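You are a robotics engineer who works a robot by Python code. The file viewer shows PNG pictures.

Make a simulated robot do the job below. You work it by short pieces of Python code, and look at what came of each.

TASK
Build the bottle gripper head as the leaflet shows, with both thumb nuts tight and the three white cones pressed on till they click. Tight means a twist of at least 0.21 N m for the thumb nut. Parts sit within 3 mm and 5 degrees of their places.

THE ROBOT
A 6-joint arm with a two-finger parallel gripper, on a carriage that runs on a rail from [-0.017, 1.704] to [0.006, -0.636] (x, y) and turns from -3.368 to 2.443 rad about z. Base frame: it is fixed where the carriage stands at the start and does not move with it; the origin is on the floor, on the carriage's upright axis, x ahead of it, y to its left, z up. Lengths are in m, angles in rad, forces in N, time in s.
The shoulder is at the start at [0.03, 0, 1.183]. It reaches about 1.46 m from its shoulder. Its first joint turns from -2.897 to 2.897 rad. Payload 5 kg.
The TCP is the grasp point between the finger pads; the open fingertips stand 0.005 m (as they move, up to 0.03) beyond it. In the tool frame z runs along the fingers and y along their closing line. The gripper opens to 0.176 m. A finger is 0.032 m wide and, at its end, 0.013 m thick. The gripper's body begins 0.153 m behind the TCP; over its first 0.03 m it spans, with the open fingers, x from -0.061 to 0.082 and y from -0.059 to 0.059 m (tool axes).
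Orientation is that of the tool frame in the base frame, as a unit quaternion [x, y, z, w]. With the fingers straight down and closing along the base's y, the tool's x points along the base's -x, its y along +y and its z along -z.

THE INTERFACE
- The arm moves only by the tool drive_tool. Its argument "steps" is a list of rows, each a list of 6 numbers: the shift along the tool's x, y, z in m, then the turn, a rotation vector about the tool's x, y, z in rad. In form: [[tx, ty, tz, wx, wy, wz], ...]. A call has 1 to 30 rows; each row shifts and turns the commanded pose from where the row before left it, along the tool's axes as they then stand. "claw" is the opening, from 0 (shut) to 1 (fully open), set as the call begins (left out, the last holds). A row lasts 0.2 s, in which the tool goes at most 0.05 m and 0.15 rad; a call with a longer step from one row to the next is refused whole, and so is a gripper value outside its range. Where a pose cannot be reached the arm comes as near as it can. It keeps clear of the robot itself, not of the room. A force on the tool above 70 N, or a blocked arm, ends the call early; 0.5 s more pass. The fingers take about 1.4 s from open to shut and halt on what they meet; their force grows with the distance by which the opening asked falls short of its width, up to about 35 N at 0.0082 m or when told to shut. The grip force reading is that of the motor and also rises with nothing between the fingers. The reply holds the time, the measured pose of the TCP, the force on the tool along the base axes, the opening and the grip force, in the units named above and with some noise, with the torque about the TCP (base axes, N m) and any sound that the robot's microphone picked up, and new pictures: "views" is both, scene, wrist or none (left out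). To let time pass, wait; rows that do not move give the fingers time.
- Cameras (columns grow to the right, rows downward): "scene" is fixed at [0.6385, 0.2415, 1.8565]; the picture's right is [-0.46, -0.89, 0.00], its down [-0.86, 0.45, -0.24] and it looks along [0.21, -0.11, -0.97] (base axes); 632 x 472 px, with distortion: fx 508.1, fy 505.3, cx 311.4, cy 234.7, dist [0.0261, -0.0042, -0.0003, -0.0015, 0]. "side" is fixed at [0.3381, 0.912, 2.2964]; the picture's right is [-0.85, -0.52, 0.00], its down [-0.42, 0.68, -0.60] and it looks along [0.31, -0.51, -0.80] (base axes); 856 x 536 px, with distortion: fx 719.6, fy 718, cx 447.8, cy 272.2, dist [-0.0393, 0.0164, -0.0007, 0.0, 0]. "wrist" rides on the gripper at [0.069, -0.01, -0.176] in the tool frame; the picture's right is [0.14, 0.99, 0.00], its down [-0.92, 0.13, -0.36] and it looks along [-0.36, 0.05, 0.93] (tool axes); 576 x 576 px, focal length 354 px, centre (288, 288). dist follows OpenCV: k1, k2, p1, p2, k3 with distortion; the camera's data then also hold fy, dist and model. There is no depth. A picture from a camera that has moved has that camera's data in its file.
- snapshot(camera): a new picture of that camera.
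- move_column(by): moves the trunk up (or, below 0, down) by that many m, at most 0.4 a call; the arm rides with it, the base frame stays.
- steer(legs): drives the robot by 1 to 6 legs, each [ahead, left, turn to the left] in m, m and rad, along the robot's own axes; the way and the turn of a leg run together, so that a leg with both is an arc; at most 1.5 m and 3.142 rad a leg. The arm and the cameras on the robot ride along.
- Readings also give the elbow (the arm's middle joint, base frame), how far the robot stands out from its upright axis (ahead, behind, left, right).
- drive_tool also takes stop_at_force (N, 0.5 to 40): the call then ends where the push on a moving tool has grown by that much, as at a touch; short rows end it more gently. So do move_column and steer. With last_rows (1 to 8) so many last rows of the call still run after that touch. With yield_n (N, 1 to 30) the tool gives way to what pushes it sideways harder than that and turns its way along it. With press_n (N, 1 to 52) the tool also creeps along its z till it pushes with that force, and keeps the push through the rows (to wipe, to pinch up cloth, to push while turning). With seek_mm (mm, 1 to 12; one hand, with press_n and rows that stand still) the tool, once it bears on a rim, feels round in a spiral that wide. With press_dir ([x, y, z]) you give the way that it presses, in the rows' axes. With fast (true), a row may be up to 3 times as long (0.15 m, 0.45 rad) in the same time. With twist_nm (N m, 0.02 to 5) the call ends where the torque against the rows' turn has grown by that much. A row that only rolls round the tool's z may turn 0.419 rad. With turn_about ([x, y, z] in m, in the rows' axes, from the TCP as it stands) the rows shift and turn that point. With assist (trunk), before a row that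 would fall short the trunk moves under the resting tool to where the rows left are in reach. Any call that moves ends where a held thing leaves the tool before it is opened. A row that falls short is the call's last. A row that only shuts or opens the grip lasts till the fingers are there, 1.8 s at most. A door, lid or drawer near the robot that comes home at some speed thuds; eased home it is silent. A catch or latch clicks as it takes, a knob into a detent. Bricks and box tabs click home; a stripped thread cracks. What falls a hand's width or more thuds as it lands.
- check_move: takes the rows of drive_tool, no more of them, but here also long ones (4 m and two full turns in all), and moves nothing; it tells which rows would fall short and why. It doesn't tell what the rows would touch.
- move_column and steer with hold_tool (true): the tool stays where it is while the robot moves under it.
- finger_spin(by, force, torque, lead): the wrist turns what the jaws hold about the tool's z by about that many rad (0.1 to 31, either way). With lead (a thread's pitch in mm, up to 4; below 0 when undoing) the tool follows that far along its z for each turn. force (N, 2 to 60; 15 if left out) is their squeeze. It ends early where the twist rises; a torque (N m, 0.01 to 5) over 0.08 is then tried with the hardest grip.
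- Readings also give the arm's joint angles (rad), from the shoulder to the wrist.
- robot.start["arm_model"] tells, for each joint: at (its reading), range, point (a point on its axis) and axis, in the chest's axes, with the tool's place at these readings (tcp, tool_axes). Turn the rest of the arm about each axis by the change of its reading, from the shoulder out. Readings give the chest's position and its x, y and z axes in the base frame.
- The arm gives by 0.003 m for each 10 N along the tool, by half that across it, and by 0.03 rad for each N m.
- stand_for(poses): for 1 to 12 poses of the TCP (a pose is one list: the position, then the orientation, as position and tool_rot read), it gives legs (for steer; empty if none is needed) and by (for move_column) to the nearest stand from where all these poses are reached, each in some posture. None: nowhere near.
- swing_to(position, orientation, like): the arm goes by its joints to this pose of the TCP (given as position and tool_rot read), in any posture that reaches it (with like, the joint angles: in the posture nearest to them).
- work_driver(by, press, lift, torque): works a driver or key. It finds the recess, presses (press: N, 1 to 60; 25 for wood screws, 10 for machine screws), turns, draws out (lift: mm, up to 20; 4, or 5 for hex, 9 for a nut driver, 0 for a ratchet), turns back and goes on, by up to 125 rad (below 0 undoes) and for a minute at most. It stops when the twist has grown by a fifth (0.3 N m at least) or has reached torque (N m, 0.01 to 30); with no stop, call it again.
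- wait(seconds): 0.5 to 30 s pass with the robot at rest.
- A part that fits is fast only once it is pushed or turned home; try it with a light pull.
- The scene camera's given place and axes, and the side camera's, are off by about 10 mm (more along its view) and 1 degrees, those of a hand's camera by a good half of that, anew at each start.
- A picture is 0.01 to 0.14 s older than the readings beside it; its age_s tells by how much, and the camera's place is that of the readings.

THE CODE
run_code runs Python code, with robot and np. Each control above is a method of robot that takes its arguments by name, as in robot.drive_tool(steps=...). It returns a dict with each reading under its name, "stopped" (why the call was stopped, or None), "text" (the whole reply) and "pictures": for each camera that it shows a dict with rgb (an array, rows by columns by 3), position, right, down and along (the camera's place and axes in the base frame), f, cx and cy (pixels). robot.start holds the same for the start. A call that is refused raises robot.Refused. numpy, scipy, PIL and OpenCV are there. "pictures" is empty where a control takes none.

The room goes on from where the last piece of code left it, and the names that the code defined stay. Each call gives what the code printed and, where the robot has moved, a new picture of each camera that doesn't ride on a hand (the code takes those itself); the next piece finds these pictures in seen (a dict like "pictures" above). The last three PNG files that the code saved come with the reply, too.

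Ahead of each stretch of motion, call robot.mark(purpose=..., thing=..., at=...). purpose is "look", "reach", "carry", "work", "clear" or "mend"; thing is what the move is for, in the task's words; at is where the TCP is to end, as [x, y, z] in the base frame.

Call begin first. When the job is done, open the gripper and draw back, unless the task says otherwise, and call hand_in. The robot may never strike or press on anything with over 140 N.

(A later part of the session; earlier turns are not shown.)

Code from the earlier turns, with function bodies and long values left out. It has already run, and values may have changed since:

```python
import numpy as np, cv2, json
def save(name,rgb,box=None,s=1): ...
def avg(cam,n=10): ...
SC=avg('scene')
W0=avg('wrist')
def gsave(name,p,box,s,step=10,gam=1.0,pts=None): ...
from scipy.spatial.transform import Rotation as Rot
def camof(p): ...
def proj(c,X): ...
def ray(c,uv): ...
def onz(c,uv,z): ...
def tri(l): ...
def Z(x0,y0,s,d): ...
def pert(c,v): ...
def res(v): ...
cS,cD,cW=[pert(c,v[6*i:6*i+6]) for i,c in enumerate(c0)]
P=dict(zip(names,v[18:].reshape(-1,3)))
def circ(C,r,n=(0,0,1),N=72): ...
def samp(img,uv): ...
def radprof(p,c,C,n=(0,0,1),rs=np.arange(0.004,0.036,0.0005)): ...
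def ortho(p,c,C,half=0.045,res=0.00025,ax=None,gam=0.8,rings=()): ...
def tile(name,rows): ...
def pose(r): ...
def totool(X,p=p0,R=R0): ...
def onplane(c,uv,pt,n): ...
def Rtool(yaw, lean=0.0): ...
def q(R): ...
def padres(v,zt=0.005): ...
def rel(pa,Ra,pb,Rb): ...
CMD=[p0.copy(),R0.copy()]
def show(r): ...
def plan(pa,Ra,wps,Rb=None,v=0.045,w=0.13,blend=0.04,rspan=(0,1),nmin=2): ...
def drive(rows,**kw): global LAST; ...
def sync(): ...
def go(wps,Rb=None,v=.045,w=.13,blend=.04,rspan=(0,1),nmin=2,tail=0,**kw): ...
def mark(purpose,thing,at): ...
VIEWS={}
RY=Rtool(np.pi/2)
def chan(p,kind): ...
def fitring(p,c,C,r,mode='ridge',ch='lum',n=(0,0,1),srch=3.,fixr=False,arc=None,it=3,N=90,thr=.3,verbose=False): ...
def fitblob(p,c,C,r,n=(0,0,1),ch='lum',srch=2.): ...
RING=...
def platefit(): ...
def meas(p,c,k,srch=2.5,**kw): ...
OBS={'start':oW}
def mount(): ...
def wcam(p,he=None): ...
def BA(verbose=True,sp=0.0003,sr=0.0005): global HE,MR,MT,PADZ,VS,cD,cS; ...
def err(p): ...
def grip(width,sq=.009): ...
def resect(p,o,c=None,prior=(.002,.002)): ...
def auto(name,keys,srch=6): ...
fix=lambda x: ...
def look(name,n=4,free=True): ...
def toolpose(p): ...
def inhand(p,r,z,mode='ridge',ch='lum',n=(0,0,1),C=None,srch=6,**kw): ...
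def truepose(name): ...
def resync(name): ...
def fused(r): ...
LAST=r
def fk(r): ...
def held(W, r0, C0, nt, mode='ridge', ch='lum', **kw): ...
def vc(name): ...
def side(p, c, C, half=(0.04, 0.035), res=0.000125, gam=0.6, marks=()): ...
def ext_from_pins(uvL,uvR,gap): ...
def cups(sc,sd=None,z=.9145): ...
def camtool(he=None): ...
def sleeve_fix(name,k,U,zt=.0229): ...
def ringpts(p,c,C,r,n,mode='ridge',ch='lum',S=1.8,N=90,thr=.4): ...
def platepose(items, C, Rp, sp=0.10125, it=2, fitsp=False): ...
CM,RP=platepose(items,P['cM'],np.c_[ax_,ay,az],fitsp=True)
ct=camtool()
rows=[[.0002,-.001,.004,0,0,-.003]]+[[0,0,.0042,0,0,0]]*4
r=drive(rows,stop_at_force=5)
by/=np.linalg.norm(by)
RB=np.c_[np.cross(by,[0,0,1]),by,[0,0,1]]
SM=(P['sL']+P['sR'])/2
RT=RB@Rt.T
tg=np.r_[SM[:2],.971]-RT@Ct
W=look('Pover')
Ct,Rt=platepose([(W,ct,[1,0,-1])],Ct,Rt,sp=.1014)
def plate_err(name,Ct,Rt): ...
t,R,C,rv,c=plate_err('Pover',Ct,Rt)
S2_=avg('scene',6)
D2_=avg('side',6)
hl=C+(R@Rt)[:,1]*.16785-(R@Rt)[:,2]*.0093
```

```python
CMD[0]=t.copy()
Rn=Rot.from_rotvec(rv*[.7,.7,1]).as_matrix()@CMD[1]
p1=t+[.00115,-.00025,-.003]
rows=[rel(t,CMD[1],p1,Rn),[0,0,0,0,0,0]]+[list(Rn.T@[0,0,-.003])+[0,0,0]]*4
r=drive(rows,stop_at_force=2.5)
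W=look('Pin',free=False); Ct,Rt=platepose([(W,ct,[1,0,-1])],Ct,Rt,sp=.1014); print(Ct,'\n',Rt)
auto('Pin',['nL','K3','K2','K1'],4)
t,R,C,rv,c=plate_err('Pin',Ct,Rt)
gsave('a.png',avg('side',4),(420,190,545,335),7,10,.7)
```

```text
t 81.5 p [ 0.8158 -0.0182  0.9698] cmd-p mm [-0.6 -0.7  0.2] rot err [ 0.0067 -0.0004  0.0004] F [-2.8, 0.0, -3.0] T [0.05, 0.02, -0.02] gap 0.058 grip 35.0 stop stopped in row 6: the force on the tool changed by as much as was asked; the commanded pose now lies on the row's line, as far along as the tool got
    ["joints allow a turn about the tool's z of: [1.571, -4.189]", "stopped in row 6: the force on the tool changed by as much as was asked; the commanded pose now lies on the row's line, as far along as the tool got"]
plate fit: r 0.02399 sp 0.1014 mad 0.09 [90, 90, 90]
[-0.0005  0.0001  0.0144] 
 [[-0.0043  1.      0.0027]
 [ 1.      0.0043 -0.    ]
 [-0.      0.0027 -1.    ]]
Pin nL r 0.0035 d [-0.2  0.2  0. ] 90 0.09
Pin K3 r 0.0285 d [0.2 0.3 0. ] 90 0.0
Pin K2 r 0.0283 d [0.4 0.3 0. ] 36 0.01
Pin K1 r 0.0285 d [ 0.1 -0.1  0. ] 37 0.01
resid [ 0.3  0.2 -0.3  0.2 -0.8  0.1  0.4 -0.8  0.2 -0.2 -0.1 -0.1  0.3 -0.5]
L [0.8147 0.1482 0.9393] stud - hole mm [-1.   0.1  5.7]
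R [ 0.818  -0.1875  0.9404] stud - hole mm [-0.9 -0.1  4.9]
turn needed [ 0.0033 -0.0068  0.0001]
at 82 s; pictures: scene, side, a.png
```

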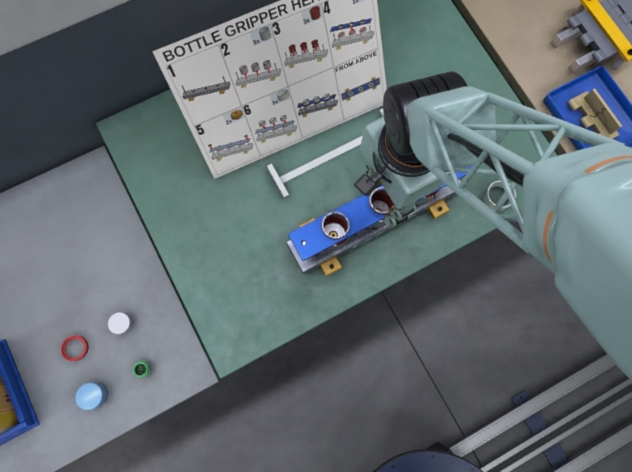

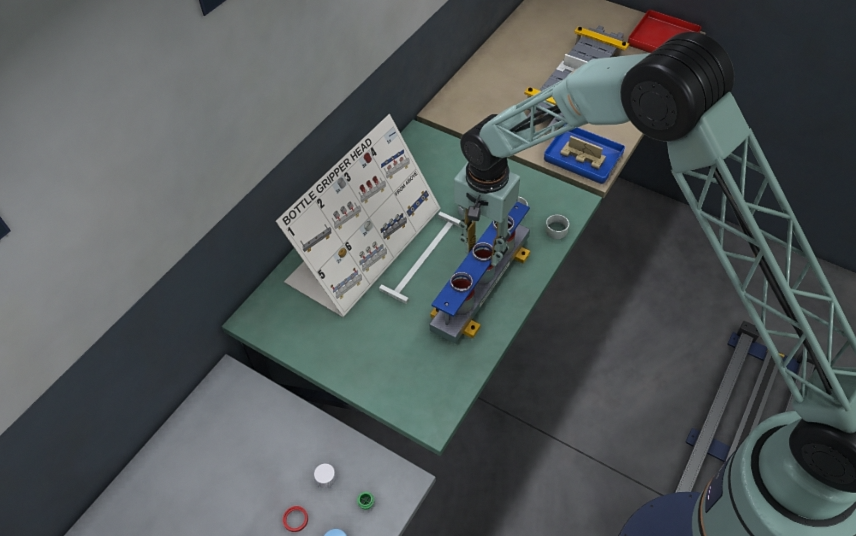

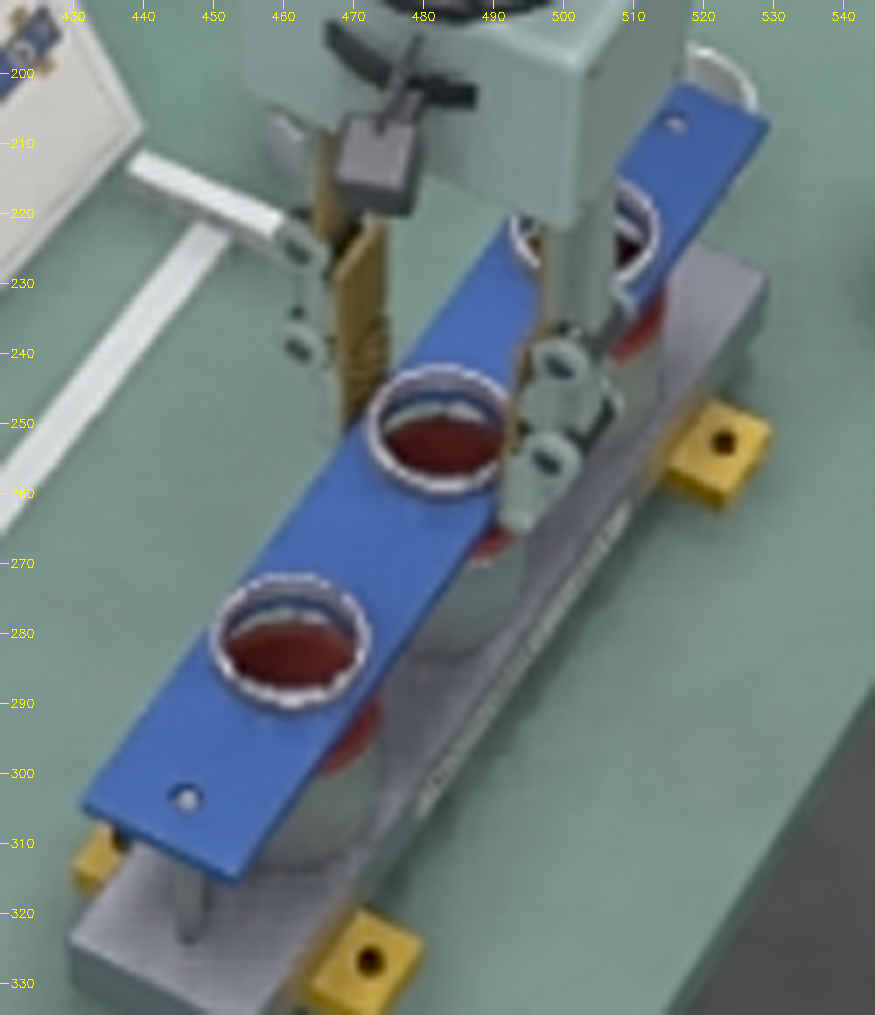

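```python
CMD[0]=t.copy()
go([t+[-.0012,0,-.002],t+[-.0012,0,-.020]],v=.004,blend=.002,stop_at_force=9)
W=look('Pdown',free=False); Ct,Rt=platepose([(W,ct,[1,0,-1])],Ct,Rt,sp=.1014); print(Ct,'\n',Rt)
auto('Pdown',['nL','K3','K2','K1'],4)
t,R,C,rv,c=plate_err('Pdown',Ct,Rt)
gsave('a.png',avg('side',4),(420,190,545,335),7,10,.7)
```

```text
t 83.7 p [ 0.8158 -0.0197  0.9548] cmd-p mm [-0.5  0.6 -4.5] rot err [ 0.0024  0.001  -0.0025] F [0.5, -0.4, -2.8] T [0.0, 0.02, -0.02] gap 0.058 grip 34.4 stop stopped in row 8: the force on the tool changed by as much as was asked; the commanded pose now lies on the row's line, as far along as the tool got
    ["joints allow a turn about the tool's z of: [1.571, -4.189]", "stopped in row 8: the force on the tool changed by as much as was asked; the commanded pose now lies on the row's line, as far along as the tool got"]
plate fit: r 0.024 sp 0.1014 mad 0.1 [90, 90, 90]
[-0.0005  0.0001  0.0144] 
 [[-0.0031  1.      0.0016]
 [ 1.      0.0031 -0.0029]
 [-0.0029  0.0015 -1.    ]]
Pdown nL r 0.0035 d [ 0.2 -0.5  0. ] 90 0.1
Pdown K3 r 0.0286 d [ 0.3 -0.6  0. ] 57 0.0
Pdown K2 r 0.028 d [ 0.7 -0.1  0. ] 30 0.04
Pdown K1 r 0.0285 d [ 0.2 -0.8  0. ] 37 0.01
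resid [ 0.1  0.1  0.1 -0.2 -1.5  0.9  0.6 -0.9 -0.2  0.4 -0.   0.   0.2 -0.2]
L [0.8137 0.1487 0.9259] stud - hole mm [ 0.  -0.4 19.2]
R [ 0.8178 -0.187   0.9256] stud - hole mm [-0.7 -0.7 19.7]
turn needed [-0.0006  0.0008 -0.0023]
at 84 s; pictures: scene, side, a.png
```

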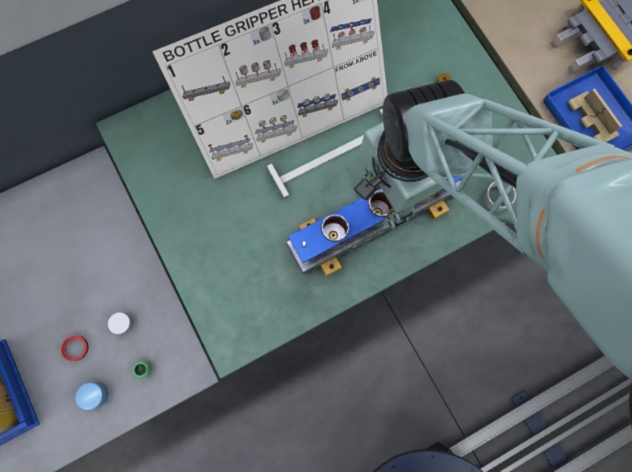

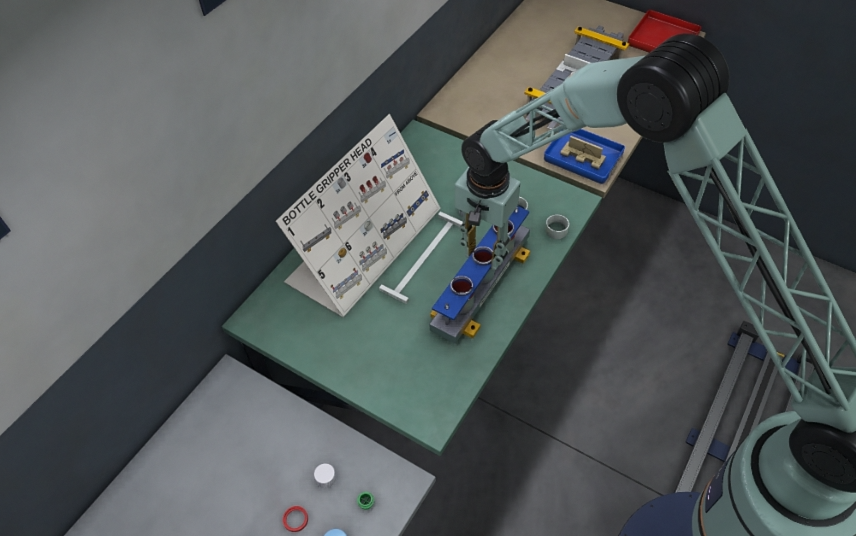

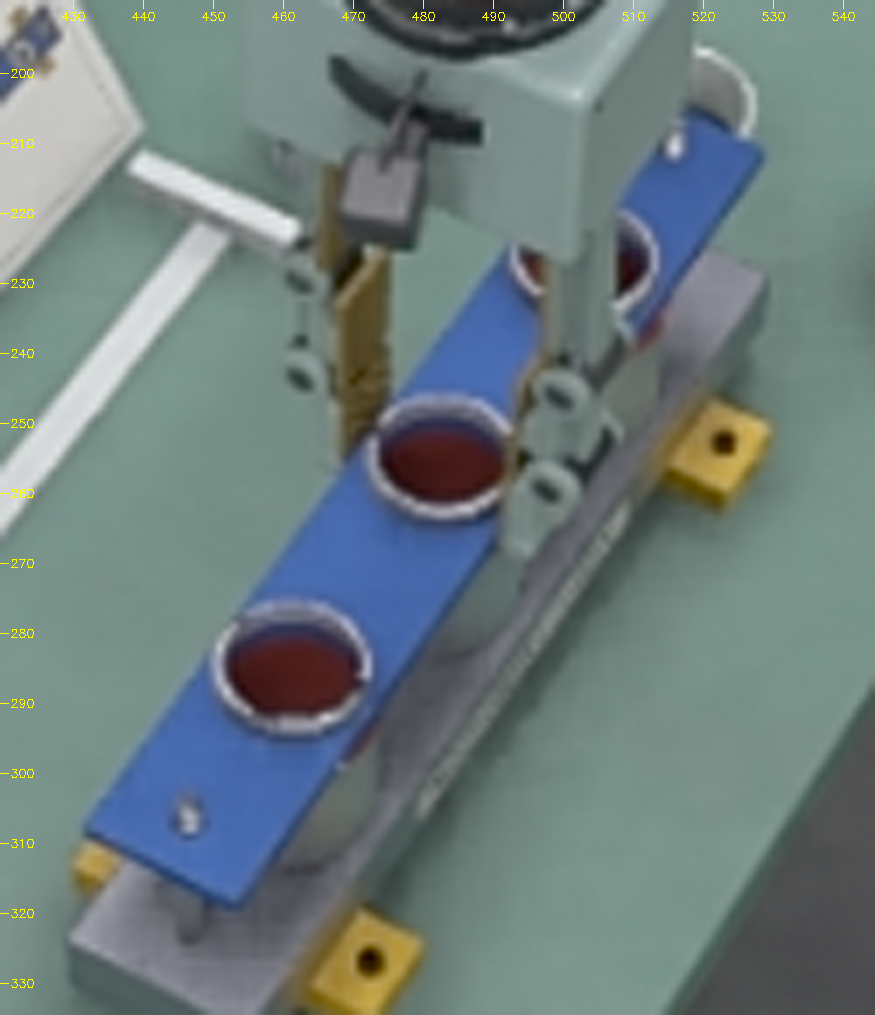

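```python
ims=[]
for nm,k in [('S2g','sL'),('C3h','sL'),('nRh','sR'),('nLh','sL')]:
    if nm=='S2g': c=wcam(VIEWS[nm])
    else: c=vc(nm)
    a,d=side(None,c,P[k])
    im=ortho(VIEWS[nm],c,P[k]-[0,0,.012],half=(.012,.022),res=.00008,ax=(a,np.array([0,0,-1.])),gam=.7)
    for z in range(0,30,2): cv2.line(im,(0,int((10+z)/.08)),(20 if z%10 else 40,int((10+z)/.08)),(0,255,0),1)
    for x in [-4,-3,3,4]: cv2.line(im,(int((12+x)/.08),500),(int((12+x)/.08),550),(0,255,0),1)
    ims.append(im[:548,:298])
tile('a.png',[ims])
tile('b.png',[[ortho(p,c,P[k],half=.022,res=.00015,rings=[.004,.013,.014])[:290,:290] for p,c,k in [(VIEWS['UMh'],vc('UMh'),'N1'),(W0,vc('start'),'N1'),(W0,vc('start'),'N2'),(SC,cS,'N1')]]])
c=vc('UMh')
for z in [.0,-.010,-.012,-.014]:
    a,d=side(None,c,P['N1'])
    f=fitring(VIEWS['UMh'],c,P['N1']+[0,0,z],.0135,'in','yel',srch=2.5,arc=(lambda e:e@d<0) if z==0 else (lambda e:e@d>0)); print(z,f['C']-P['N1'],f['r'])
```

```text
0.0 [-0.0001  0.0001  0.    ] 0.01389884130349728
-0.01 [ 0.0005  0.0013 -0.01  ] 0.013599333970231404
-0.012 [ 0.0014 -0.0006 -0.012 ] 0.0137217363626271
-0.014 [ 0.0022 -0.0025 -0.014 ] 0.013778805643621694
at 84 s; pictures: a.png, b.png
```

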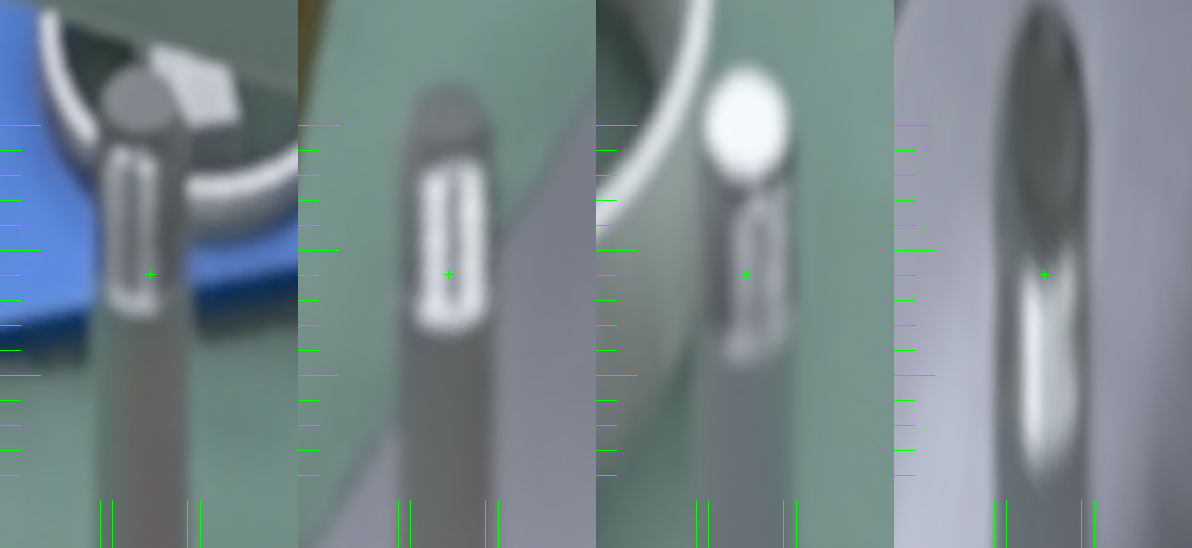

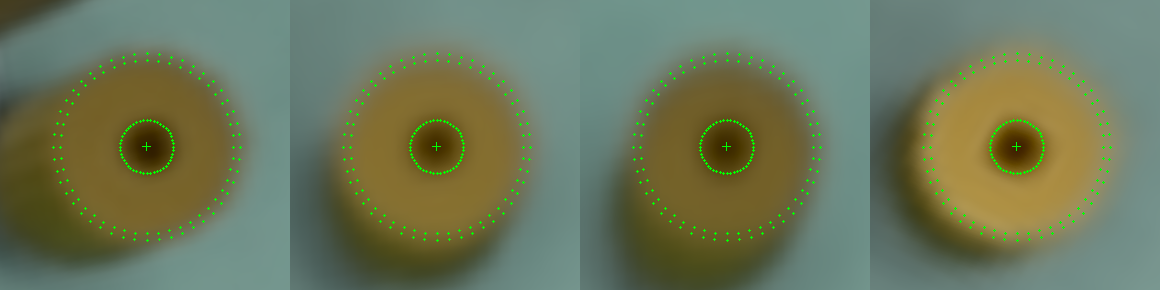

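```python
CMD[0]=t.copy()
mark('clear','blue plate',[t[0],t[1],1.0])
drive([[0]*6],claw=.385)
W=look('Pfree',free=False); Ct,Rt=platepose([(W,ct,[1,0,-1])],Ct,Rt,sp=.1014)
auto('Pfree',['nL','K3','K2','K1'],4); t,R,CPL,rv,c=plate_err('Pfree',Ct,Rt); RPL=R@Rt; CMD[0]=t.copy()
tg=np.r_[P['N1'][:2],.857]
mark('reach','thumb nut',tg-[0,0,.004])
go([[t[0],t[1],1.005],[tg[0],tg[1],.975],tg],RY,blend=.05,v=.042)
W=look('N1g'); gsave('a.png',W,(0,0,576,576),2,50,.8)
auto('N1g',['K1','K2'],5)
```

```text
t 84.5 p [ 0.8159 -0.0197  0.9548] cmd-p mm [-0.2  1.1  1.4] rot err [ 0.0038  0.0024 -0.0025] F [0.3, 0.0, 0.0] T [-0.01, -0.03, 0.0] gap 0.067 grip 0.0 stop None
    ['mean force: [-0.08, 0.08, -0.49]', "joints allow a turn about the tool's z of: [1.571, -4.189]"]
plate fit: r 0.024 sp 0.1014 mad 0.09 [90, 90, 90]
Pfree nL r 0.0035 d [ 0.4 -0.   0. ] 90 0.09
Pfree K3 r 0.0285 d [0.8 0.1 0. ] 57 0.01
Pfree K2 r 0.0302 d [-1.  -0.8  0. ] 62 0.22
Pfree K1 r 0.0285 d [ 0.5 -0.   0. ] 46 0.0
resid [ 0.   0.1 -1.4  0.4  5.4 -1.3 -0.3  0.3 -0.3  0.  -0.   0.   0.4 -0.1]
L [0.8137 0.1486 0.9256] stud - hole mm [ 0.  -0.3 19.4]
R [ 0.8179 -0.1871  0.9255] stud - hole mm [-0.8 -0.5 19.9]
turn needed [-0.0005  0.002  -0.0026]
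t 87.5 p [ 0.9626 -0.2854  0.8568] cmd-p mm [-0.2  0.6  0.2] rot err [-0.0014 -0.0014 -0.    ] F [0.0, 0.1, -0.7] T [0.0, 0.01, -0.04] gap 0.067 grip 0.1 stop None
    ["joints allow a turn about the tool's z of: [1.745, -4.014]"]
N1g K1 r 0.0291 d [1.1 0.  0. ] 90 0.1
N1g K2 r 0.0287 d [ 0.8 -0.   0. ] 81 0.21
at 88 s; pictures: scene, side, a.png
```

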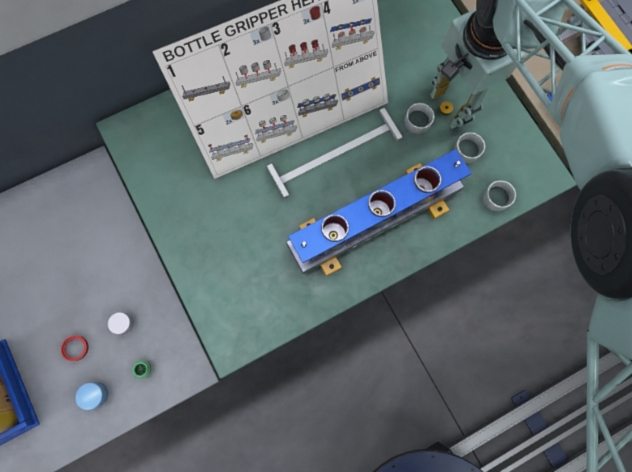

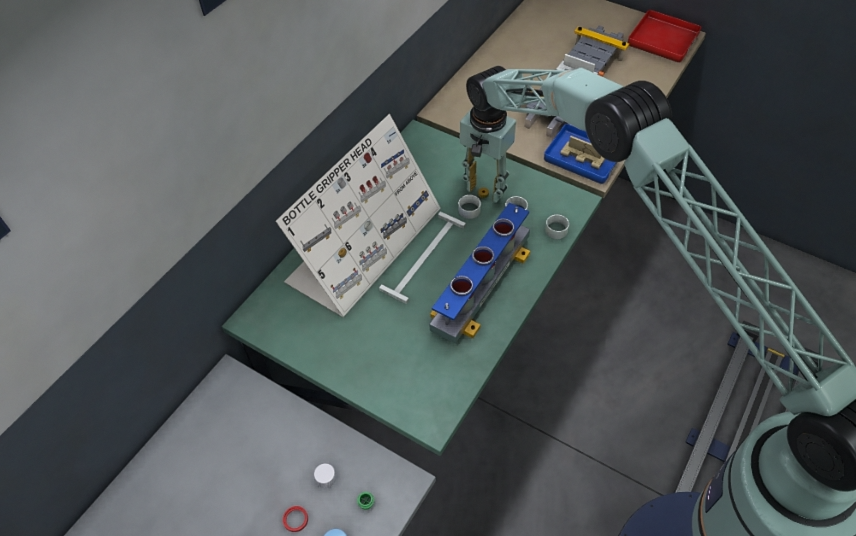

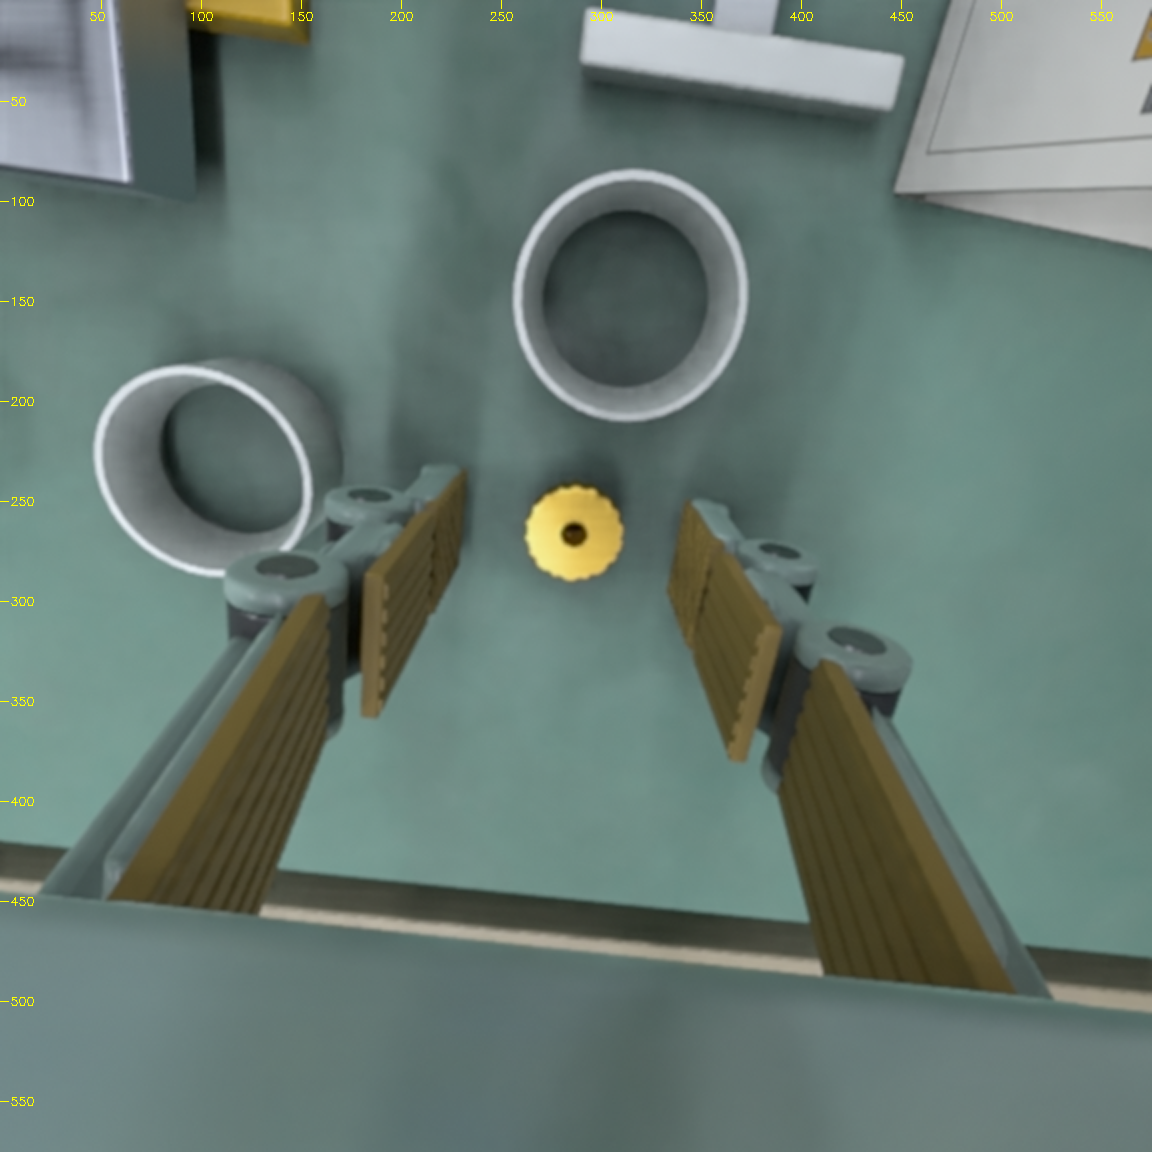

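```python
c=wcam(W)
f=fitring(W,c,P['N1'],.0138,'in','yel',srch=5); g=fitring(W,c,P['N1'],.0036,'out','r',srch=4); print(f,g)
OBS['N1g']['N1']=f['uv']; OBS['N1g'].update(Z(0,0,2,dict(bFR=(132,184),lBR=(895,192))))
BA(sp=.0007,sr=.001,verbose=False)
t,R=truepose('N1g'); c=vc('N1g'); print(t,{k:P[k] for k in ['N1','N2','K1','K2','K3']},'nut in tool',totool(P['N1'],t,R))
for z in [.818,.8195,.821]:
    f=fitring(W,c,np.r_[P['K1'][:2],z],.025,'out','lum',srch=6); g=fitring(W,c,np.r_[P['K2'][:2],z],.025,'out','lum',srch=6,arc=lambda d:d@np.array([-.84,-.54,0])>-.004)
    print(z,f['C']-P['K1'],f['r'],g['C']-P['K2'],g['r'])
print(fitring(W,c,P['K1'],.030,'in','lum',srch=2)['r'],fitring(W,c,P['K1'],.0276,'out','lum',srch=2)['r'])
gsave('a.png',W,(30,70,390,300),4,20,.8)
```

```text
{'C': array([ 0.9633, -0.2846,  0.833 ]), 'r': np.float64(0.014948622696861561), 'uv': array([286.5776, 266.7144]), 'n': 90, 'mad': 0.2010434292652915} {'C': array([ 0.9633, -0.2847,  0.833 ]), 'r': np.float64(0.0038742946727244997), 'uv': array([286.585 , 266.8528]), 'n': 90, 'mad': 0.07995894285794033}
rms 0.85 HE [-0.0007  0.002  -0.      0.0006 -0.0032 -0.002 ] sd [0.0002 0.0002 0.004  0.0008 0.0008 0.0009] 
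VS [-0.0009 -0.0031  0.0034 -0.0074  0.0124 -0.0062 -0.0002 -0.0021 -0.0072  0.0074 -0.     -0.0019] 
pad [ 0.0157 -0.0404  0.0161  0.0176 -0.0436] {'start': (0.1761, np.float64(0.0043)), 'C3h': (0.0911, np.float64(0.0264))}
[ 0.9614 -0.2854  0.8568] {'N1': array([ 0.9625, -0.2846,  0.8334]), 'N2': array([ 1.0251, -0.3168,  0.8334]), 'K1': array([ 0.9675, -0.2167,  0.848 ]), 'K2': array([ 0.8578, -0.2775,  0.848 ]), 'K3': array([ 0.7352, -0.2766,  0.8479])} nut in tool [0.0008 0.0011 0.0234]
0.818 [ 0.0006 -0.0001 -0.03  ] 0.024233407108520927 [-0.004  -0.0027 -0.03  ] 0.024232267848190003
0.8195 [ 0.0005 -0.0001 -0.0285] 0.024068526299831732 [-0.0033 -0.0023 -0.0285] 0.024066687627440526
0.821 [ 0.0004 -0.0001 -0.027 ] 0.023905786584229094 [-0.0026 -0.0019 -0.027 ] 0.023912744807364095
0.02969946673996316 0.027539529693912122
at 88 s; pictures: a.png
```

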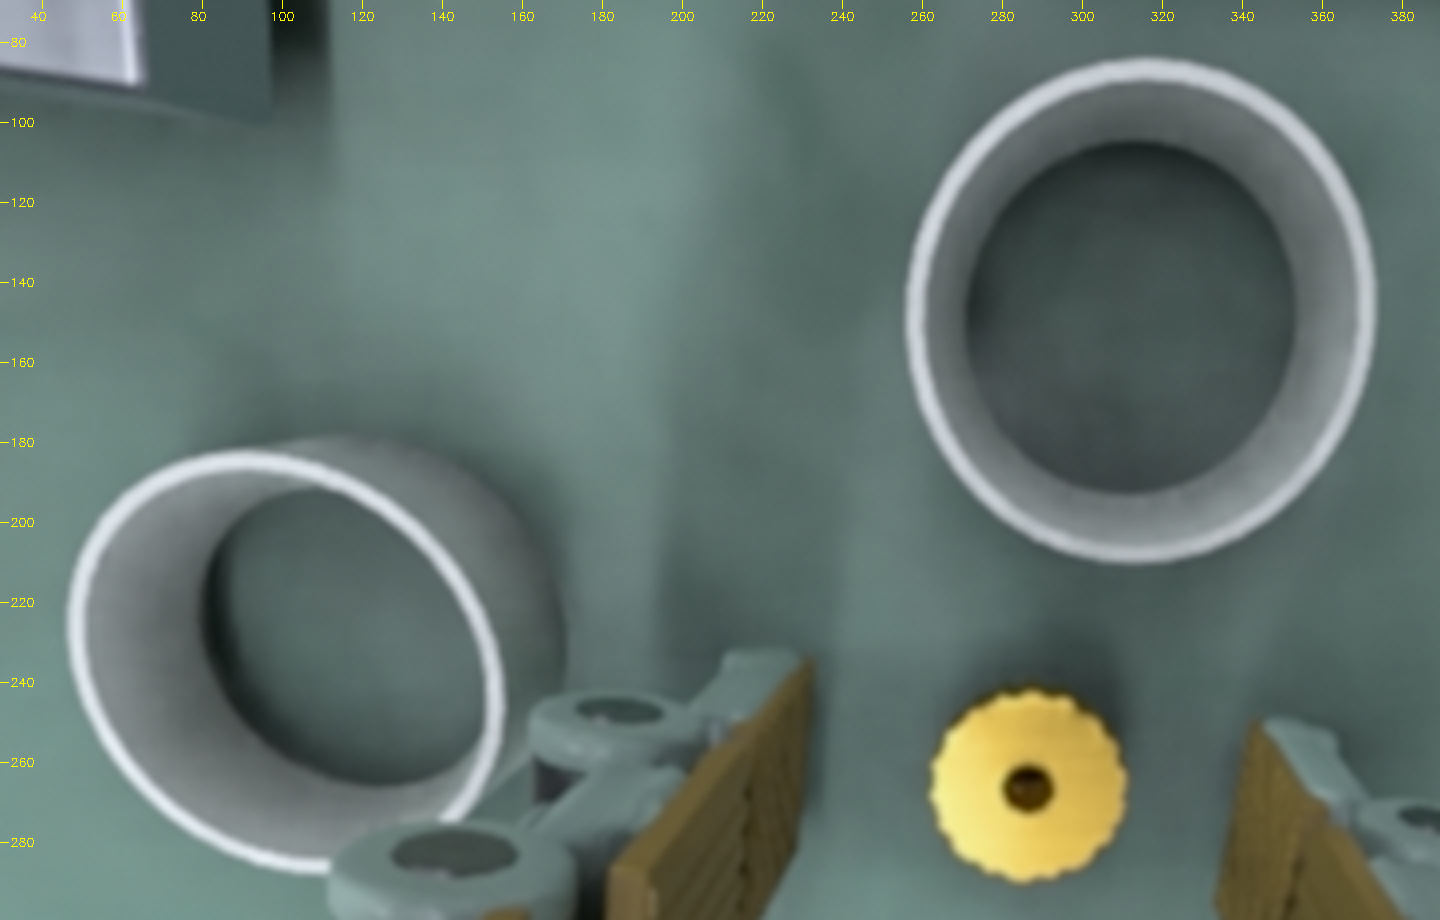

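```python
CMD[0]=t.copy()
drive([[.0008,.0011,.0034,0,0,0]]+[[0]*6]*3,claw=.020/.176)
W=look('N1c')
def nut_inhand(W,z=.020):
    f=inhand(W,.0039,z,'out','r',srch=4); g=inhand(W,.0149,z,'in','yel',srch=3); print('nut',f['C'],f['r'],g['C'],g['r'],g['mad']); return f['C']
nc=nut_inhand(W)
gsave('b.png',W,(220,210,350,320),7,10,.8)
if abs(LAST['finger_gap']-.029)<.003:
    s=P['sR']; tg=np.r_[s[:2],s[2]+.008+.013]-RY@nc
    mark('carry','thumb nut',tg-[0,0,.009])
    go([[CMD[0][0],CMD[0][1],.96],[tg[0]+.03,tg[1]-.02,1.015],[tg[0],tg[1],1.01],tg],RY,blend=.04,v=.04)
    W=look('sRh'); gsave('a.png',W,(0,0,576,576),2,50,.8); nc=nut_inhand(W)
```

```text
t 88.6 p [ 0.9632 -0.2841  0.8522] cmd-p mm [-0.7 -0.5  1.2] rot err [-0.0014 -0.0014 -0.    ] F [0.0, 0.8, -0.4] T [0.01, 0.02, 0.01] gap 0.0287 grip 34.3 stop None
    ['mean force: [0.05, -0.37, 0.02]', "joints allow a turn about the tool's z of: [1.745, -4.014]"]
nut [-0.0007  0.0001  0.02  ] 0.003895336760767937 [-0.0007  0.0001  0.02  ] 0.014852339994047486 0.2877413629573092
t 91.1 p [ 0.8171 -0.1864  0.9871] cmd-p mm [ 0.2 -0.7 -0.7] rot err [-0.0014 -0.0014 -0.    ] F [-0.3, -0.2, -0.6] T [-0.02, -0.06, 0.04] gap 0.0287 grip 34.3 stop None
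    ["joints allow a turn about the tool's z of: [1.745, -4.189]"]
nut [-0.0006  0.0001  0.02  ] 0.0039040405324696414 [-0.0007  0.0004  0.02  ] 0.014913017736342788 0.2867661827700597
at 91 s; pictures: scene, side, b.png, a.png
```

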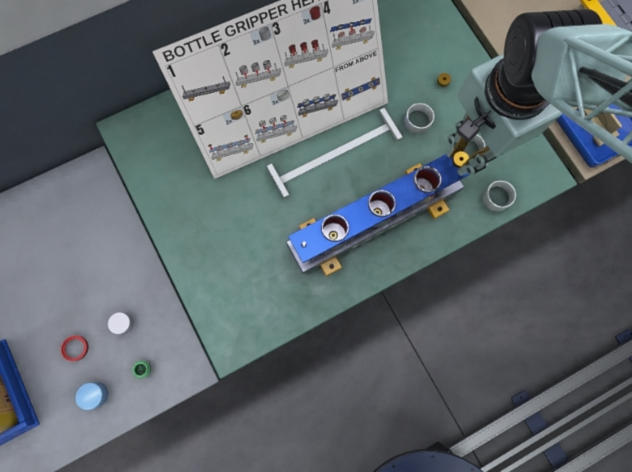

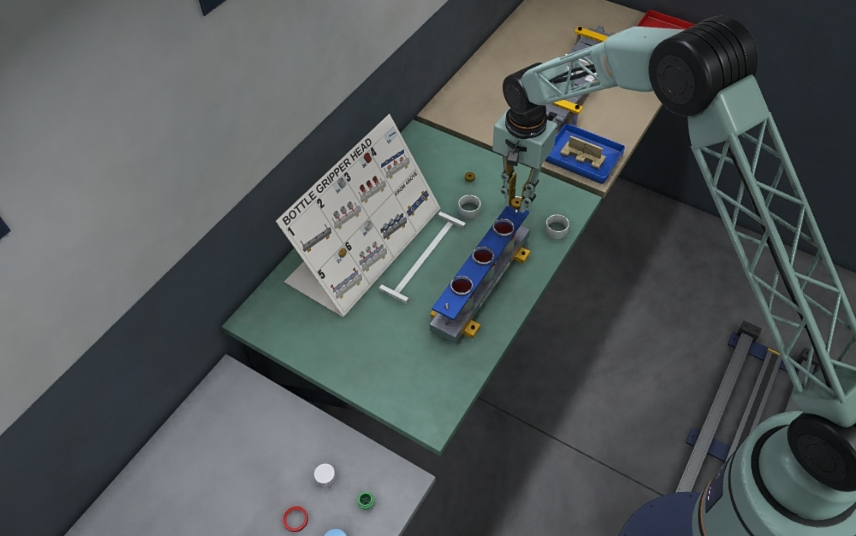

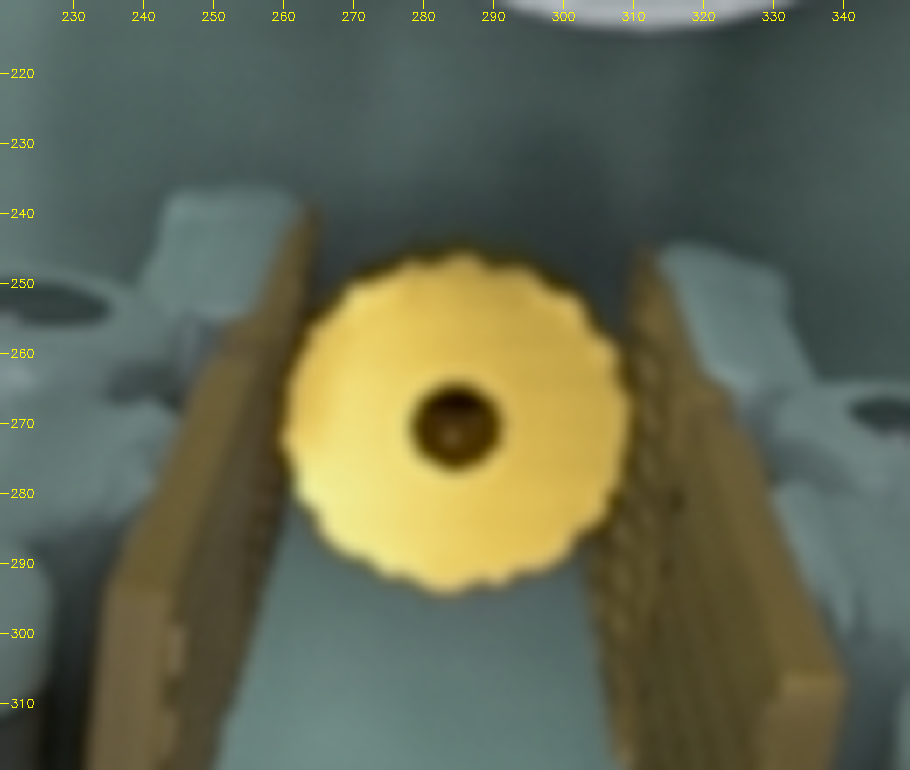

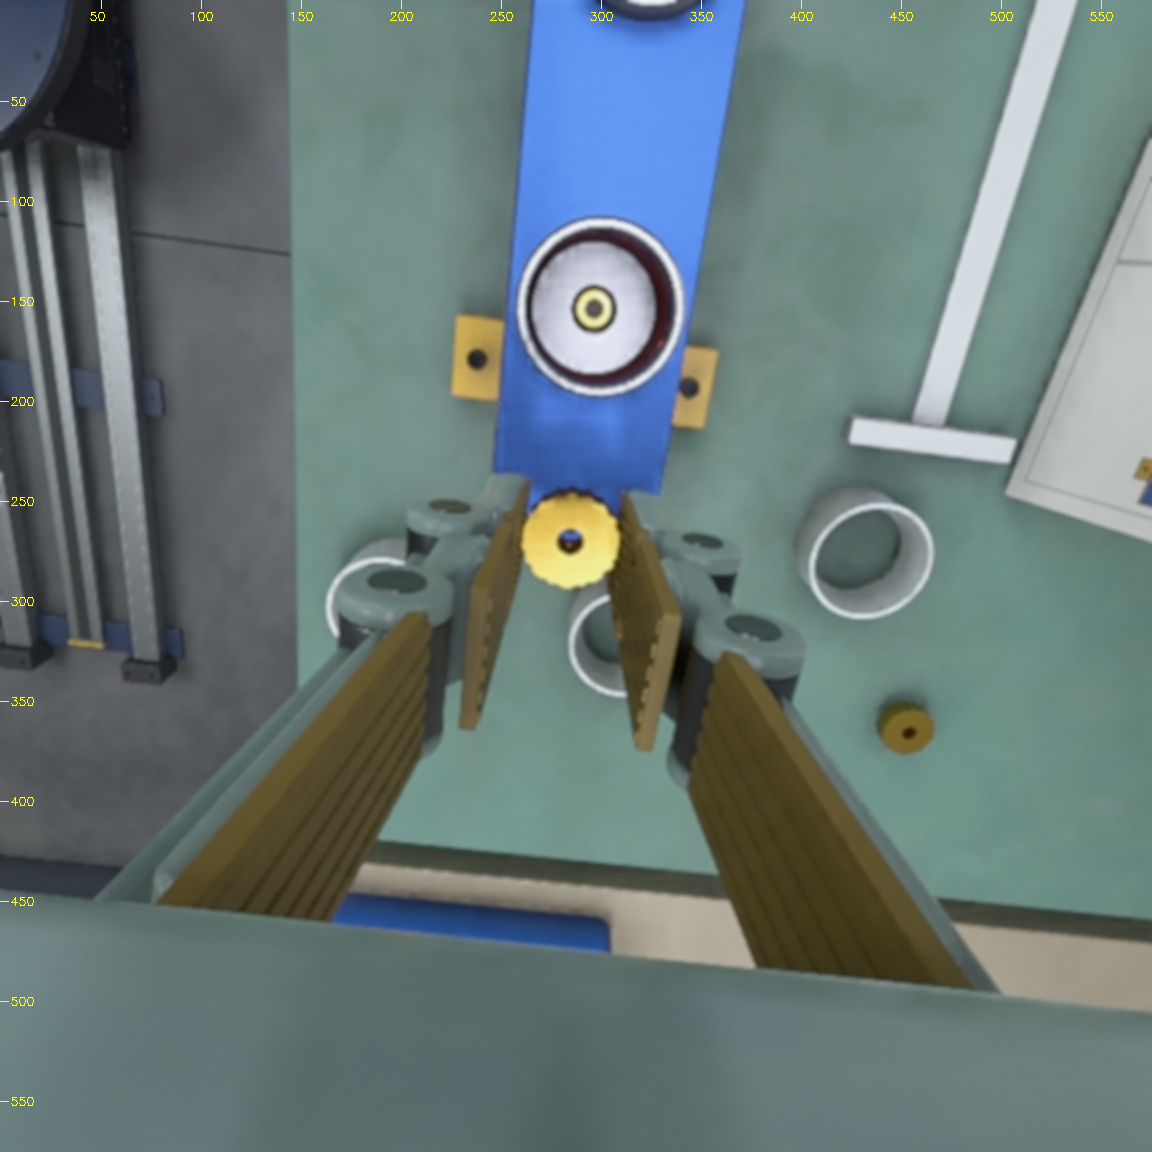

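```python
for k,i in [('qL',1),('qM',0),('qR',-1)]: P[k]=CPL+RPL[:,1]*.1014*i; RING[k]=(.024,'ridge','lum')
auto('sRh',['nR','qR','K1'],4)
c=wcam(W); OBS['sRh']['N2']=fitring(W,c,P['N2'],.0039,'out','r',srch=3)['uv']; OBS['sRh'].update(Z(0,0,2,dict(fNR=(477,358),fFR=(689,386))))
q_=OBS['sRh'].pop('qR')
BA(sp=.0007,sr=.001,verbose=False)
t,R=truepose('sRh'); print(t,'qR',onz(vc('sRh'),q_,P['qR'][2]),P['qR'],'N2',P['N2'],'sR',P['sR'],'nR',P['nR'])
nc=nut_inhand(W,.0193); nb=t+R@(nc+[0,0,.013]); d=(P['sR']-nb); print(nb,d,Rot.from_matrix(R@RY.T).as_rotvec())
assert np.abs(d[:2]).max()<.003
CMD[0]=t.copy(); x,y=t[:2]+d[:2]
go([[x,y,t[2]-.003],[x,y,t[2]-.017]],v=.003,blend=.002,stop_at_force=4)
W=look('sRd',free=False); gsave('b.png',W,(220,210,350,320),7,10,.8); nut_inhand(W,.0193)
def anchor(name,keys,extra={}):
    auto(name,keys,4); OBS[name].update(extra); t,R=truepose(name); OBS_TMP[name]=OBS.pop(name); return t,R
OBS_TMP={}
t,R=anchor('sRd',['nR','qR','K1']); print(t,'nut bottom',t+R@(nc+[0,0,.013]))
```

```text
sRh nR r 0.0034 d [-0.3 -0.6  0. ] 90 0.03
sRh qR r 0.024 d [-0.2 -0.6  0. ] 90 0.1
sRh K1 r 0.0286 d [-0.1 -0.3  0. ] 90 0.01
rms 0.84 HE [-0.0007  0.002  -0.      0.0007 -0.0032 -0.0019] sd [0.0002 0.0002 0.004  0.0008 0.0007 0.0009] 
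VS [-0.0008 -0.0032  0.0036 -0.0073  0.0125 -0.0063 -0.0003 -0.002  -0.007   0.0074  0.     -0.0019] 
pad [ 0.0157 -0.0404  0.0161  0.0176 -0.0436] {'start': (0.1761, np.float64(0.0043)), 'C3h': (0.0911, np.float64(0.0264))}
[ 0.8171 -0.1863  0.9871] qR [[ 0.8171 -0.1209  0.9415]] [ 0.817  -0.1207  0.9415] N2 [ 1.025  -0.3167  0.8334] sR [ 0.8174 -0.1879  0.9453] nR [ 0.8167 -0.121   0.8749]
nut [-0.0004  0.0001  0.0193] 0.003889770161472458 [-0.0005  0.0003  0.0193] 0.01484397795696237 0.28342556838004407
[ 0.8171 -0.1866  0.9548] [ 0.0003 -0.0013 -0.0095] [ 0.0026  0.001  -0.0014]
t 93.2 p [ 0.8174 -0.1862  0.9738] cmd-p mm [-0.  -1.4 -3.7] rot err [-0.0014  0.0014 -0.    ] F [1.4, 0.0, -0.3] T [-0.02, -0.05, -0.01] gap 0.0287 grip 34.0 stop stopped in row 8: the force on the tool changed by as much as was asked; the commanded pose now lies on the row's line, as far along as the tool got
    ["joints allow a turn about the tool's z of: [1.745, -4.189]", "stopped in row 8: the force on the tool changed by as much as was asked; the commanded pose now lies on the row's line, as far along as the tool got"]
nut [-0.      0.      0.0193] 0.0041228000754086796 [-0.0003  0.0003  0.0193] 0.014894467205392434 0.40195527955546223
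sRd nR r 0.0034 d [-0.1  0.6  0. ] 90 0.0
sRd qR r 0.0241 d [0.  0.6 0. ] 90 0.1
sRd K1 r 0.0287 d [0.6 0.5 0. ] 90 0.0
[ 0.8172 -0.1871  0.9732] nut bottom [ 0.8173 -0.1874  0.9409]
at 93 s; pictures: scene, side, b.png
```

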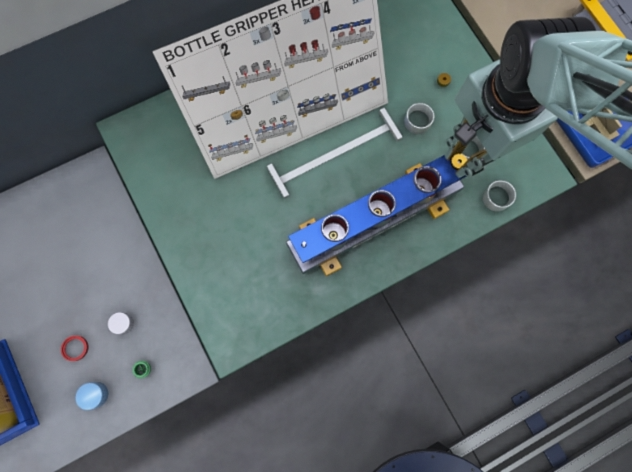

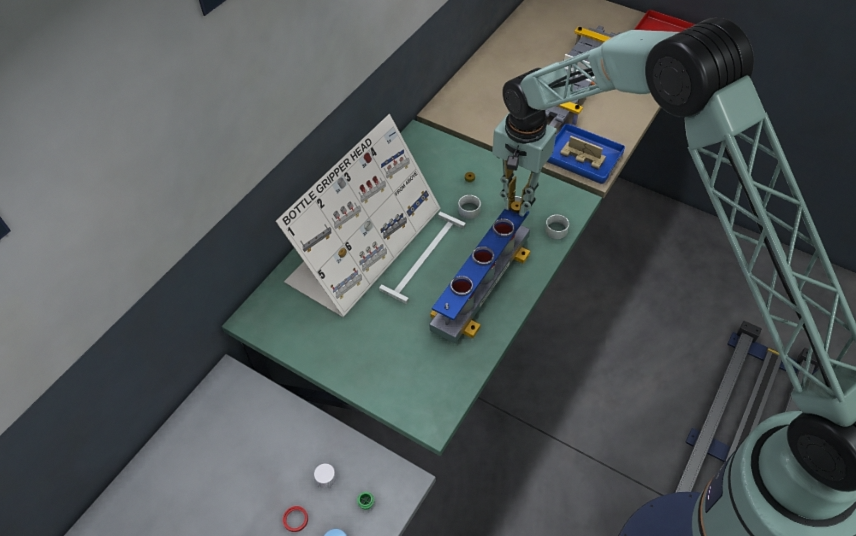

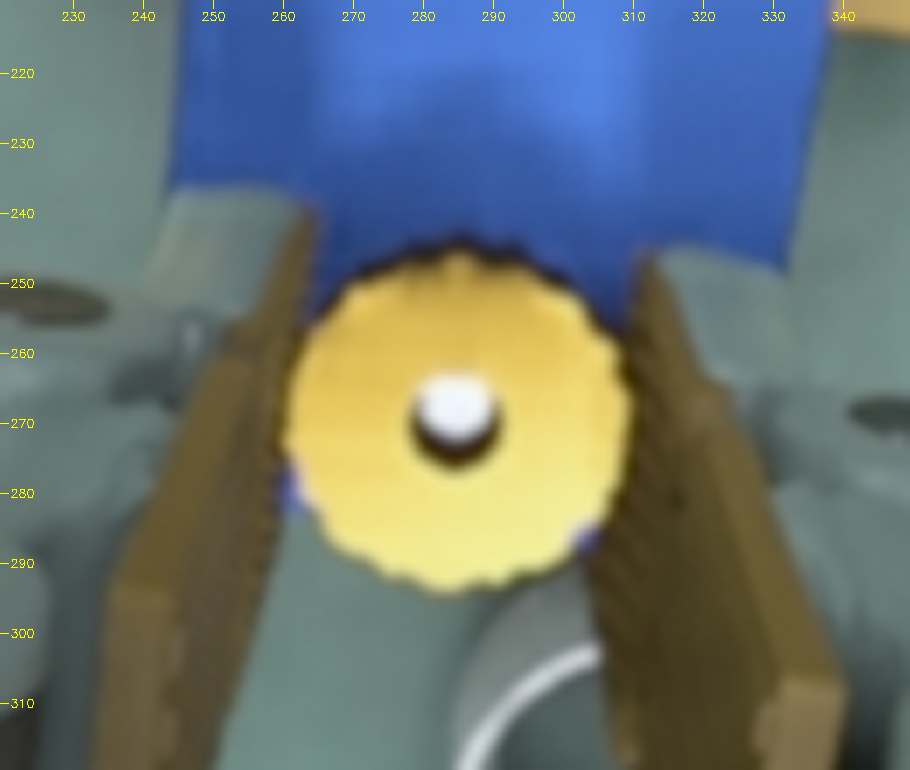

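```python
mark('work','thumb nut',[t[0],t[1],t[2]-.0044])
t_before=t.copy()
r=robot.finger_spin(by=22,force=15,torque=.3,lead=1.25); LAST=r; print(r['text'])
W=look('sR1',free=False); gsave('a.png',W,(0,0,576,576),2,50,.8)
t,R=anchor('sR1',['nR','qR','K1']); print(t,t-t_before)
```

```text
time_s: 159.4
position: [0.8178, -0.1861, 0.9681]
tool_rot: [0.997, 0.082, 0.004, -0.005]
ft_force: [-0.9, -0.1, 0.6]
mean force: [0.0, 0.03, 0.1]
ft_torque: [0.04, -0.01, -0.03]
finger_gap: 0.0433
finger_force: 0.0
joint angles: [0.417, 0.799, 0.0, 1.56, 0.014, 0.78, 2.553]
elbow: [0.4828, -0.0405, 1.604]
trunk travel left (down, up): [-0.15, 0.2]
robot x, y, heading: [-0.0014, 0.1611, -0.003]
stands out: [0.906, 0.247, 1.775, 1.028]
chest position: [-0.0011, 0.1598, 1.1826]
chest axes: [[1.0, -0.0007, 0.0], [0.0007, 1.0, 0.0], [0.0, 0.0, 1.0]]
fingers rolled: 20.246
strokes: 7
sR1 nR r 0.0035 d [-0.6  0.8  0. ] 90 0.09
sR1 qR r 0.0241 d [-0.8  0.9  0. ] 74 0.1
sR1 K1 r 0.0287 d [0.1 0.8 0. ] 90 0.1
[ 0.8181 -0.1873  0.9678] [ 0.0009 -0.0003 -0.0054]
at 159 s; pictures: scene, side, a.png
```

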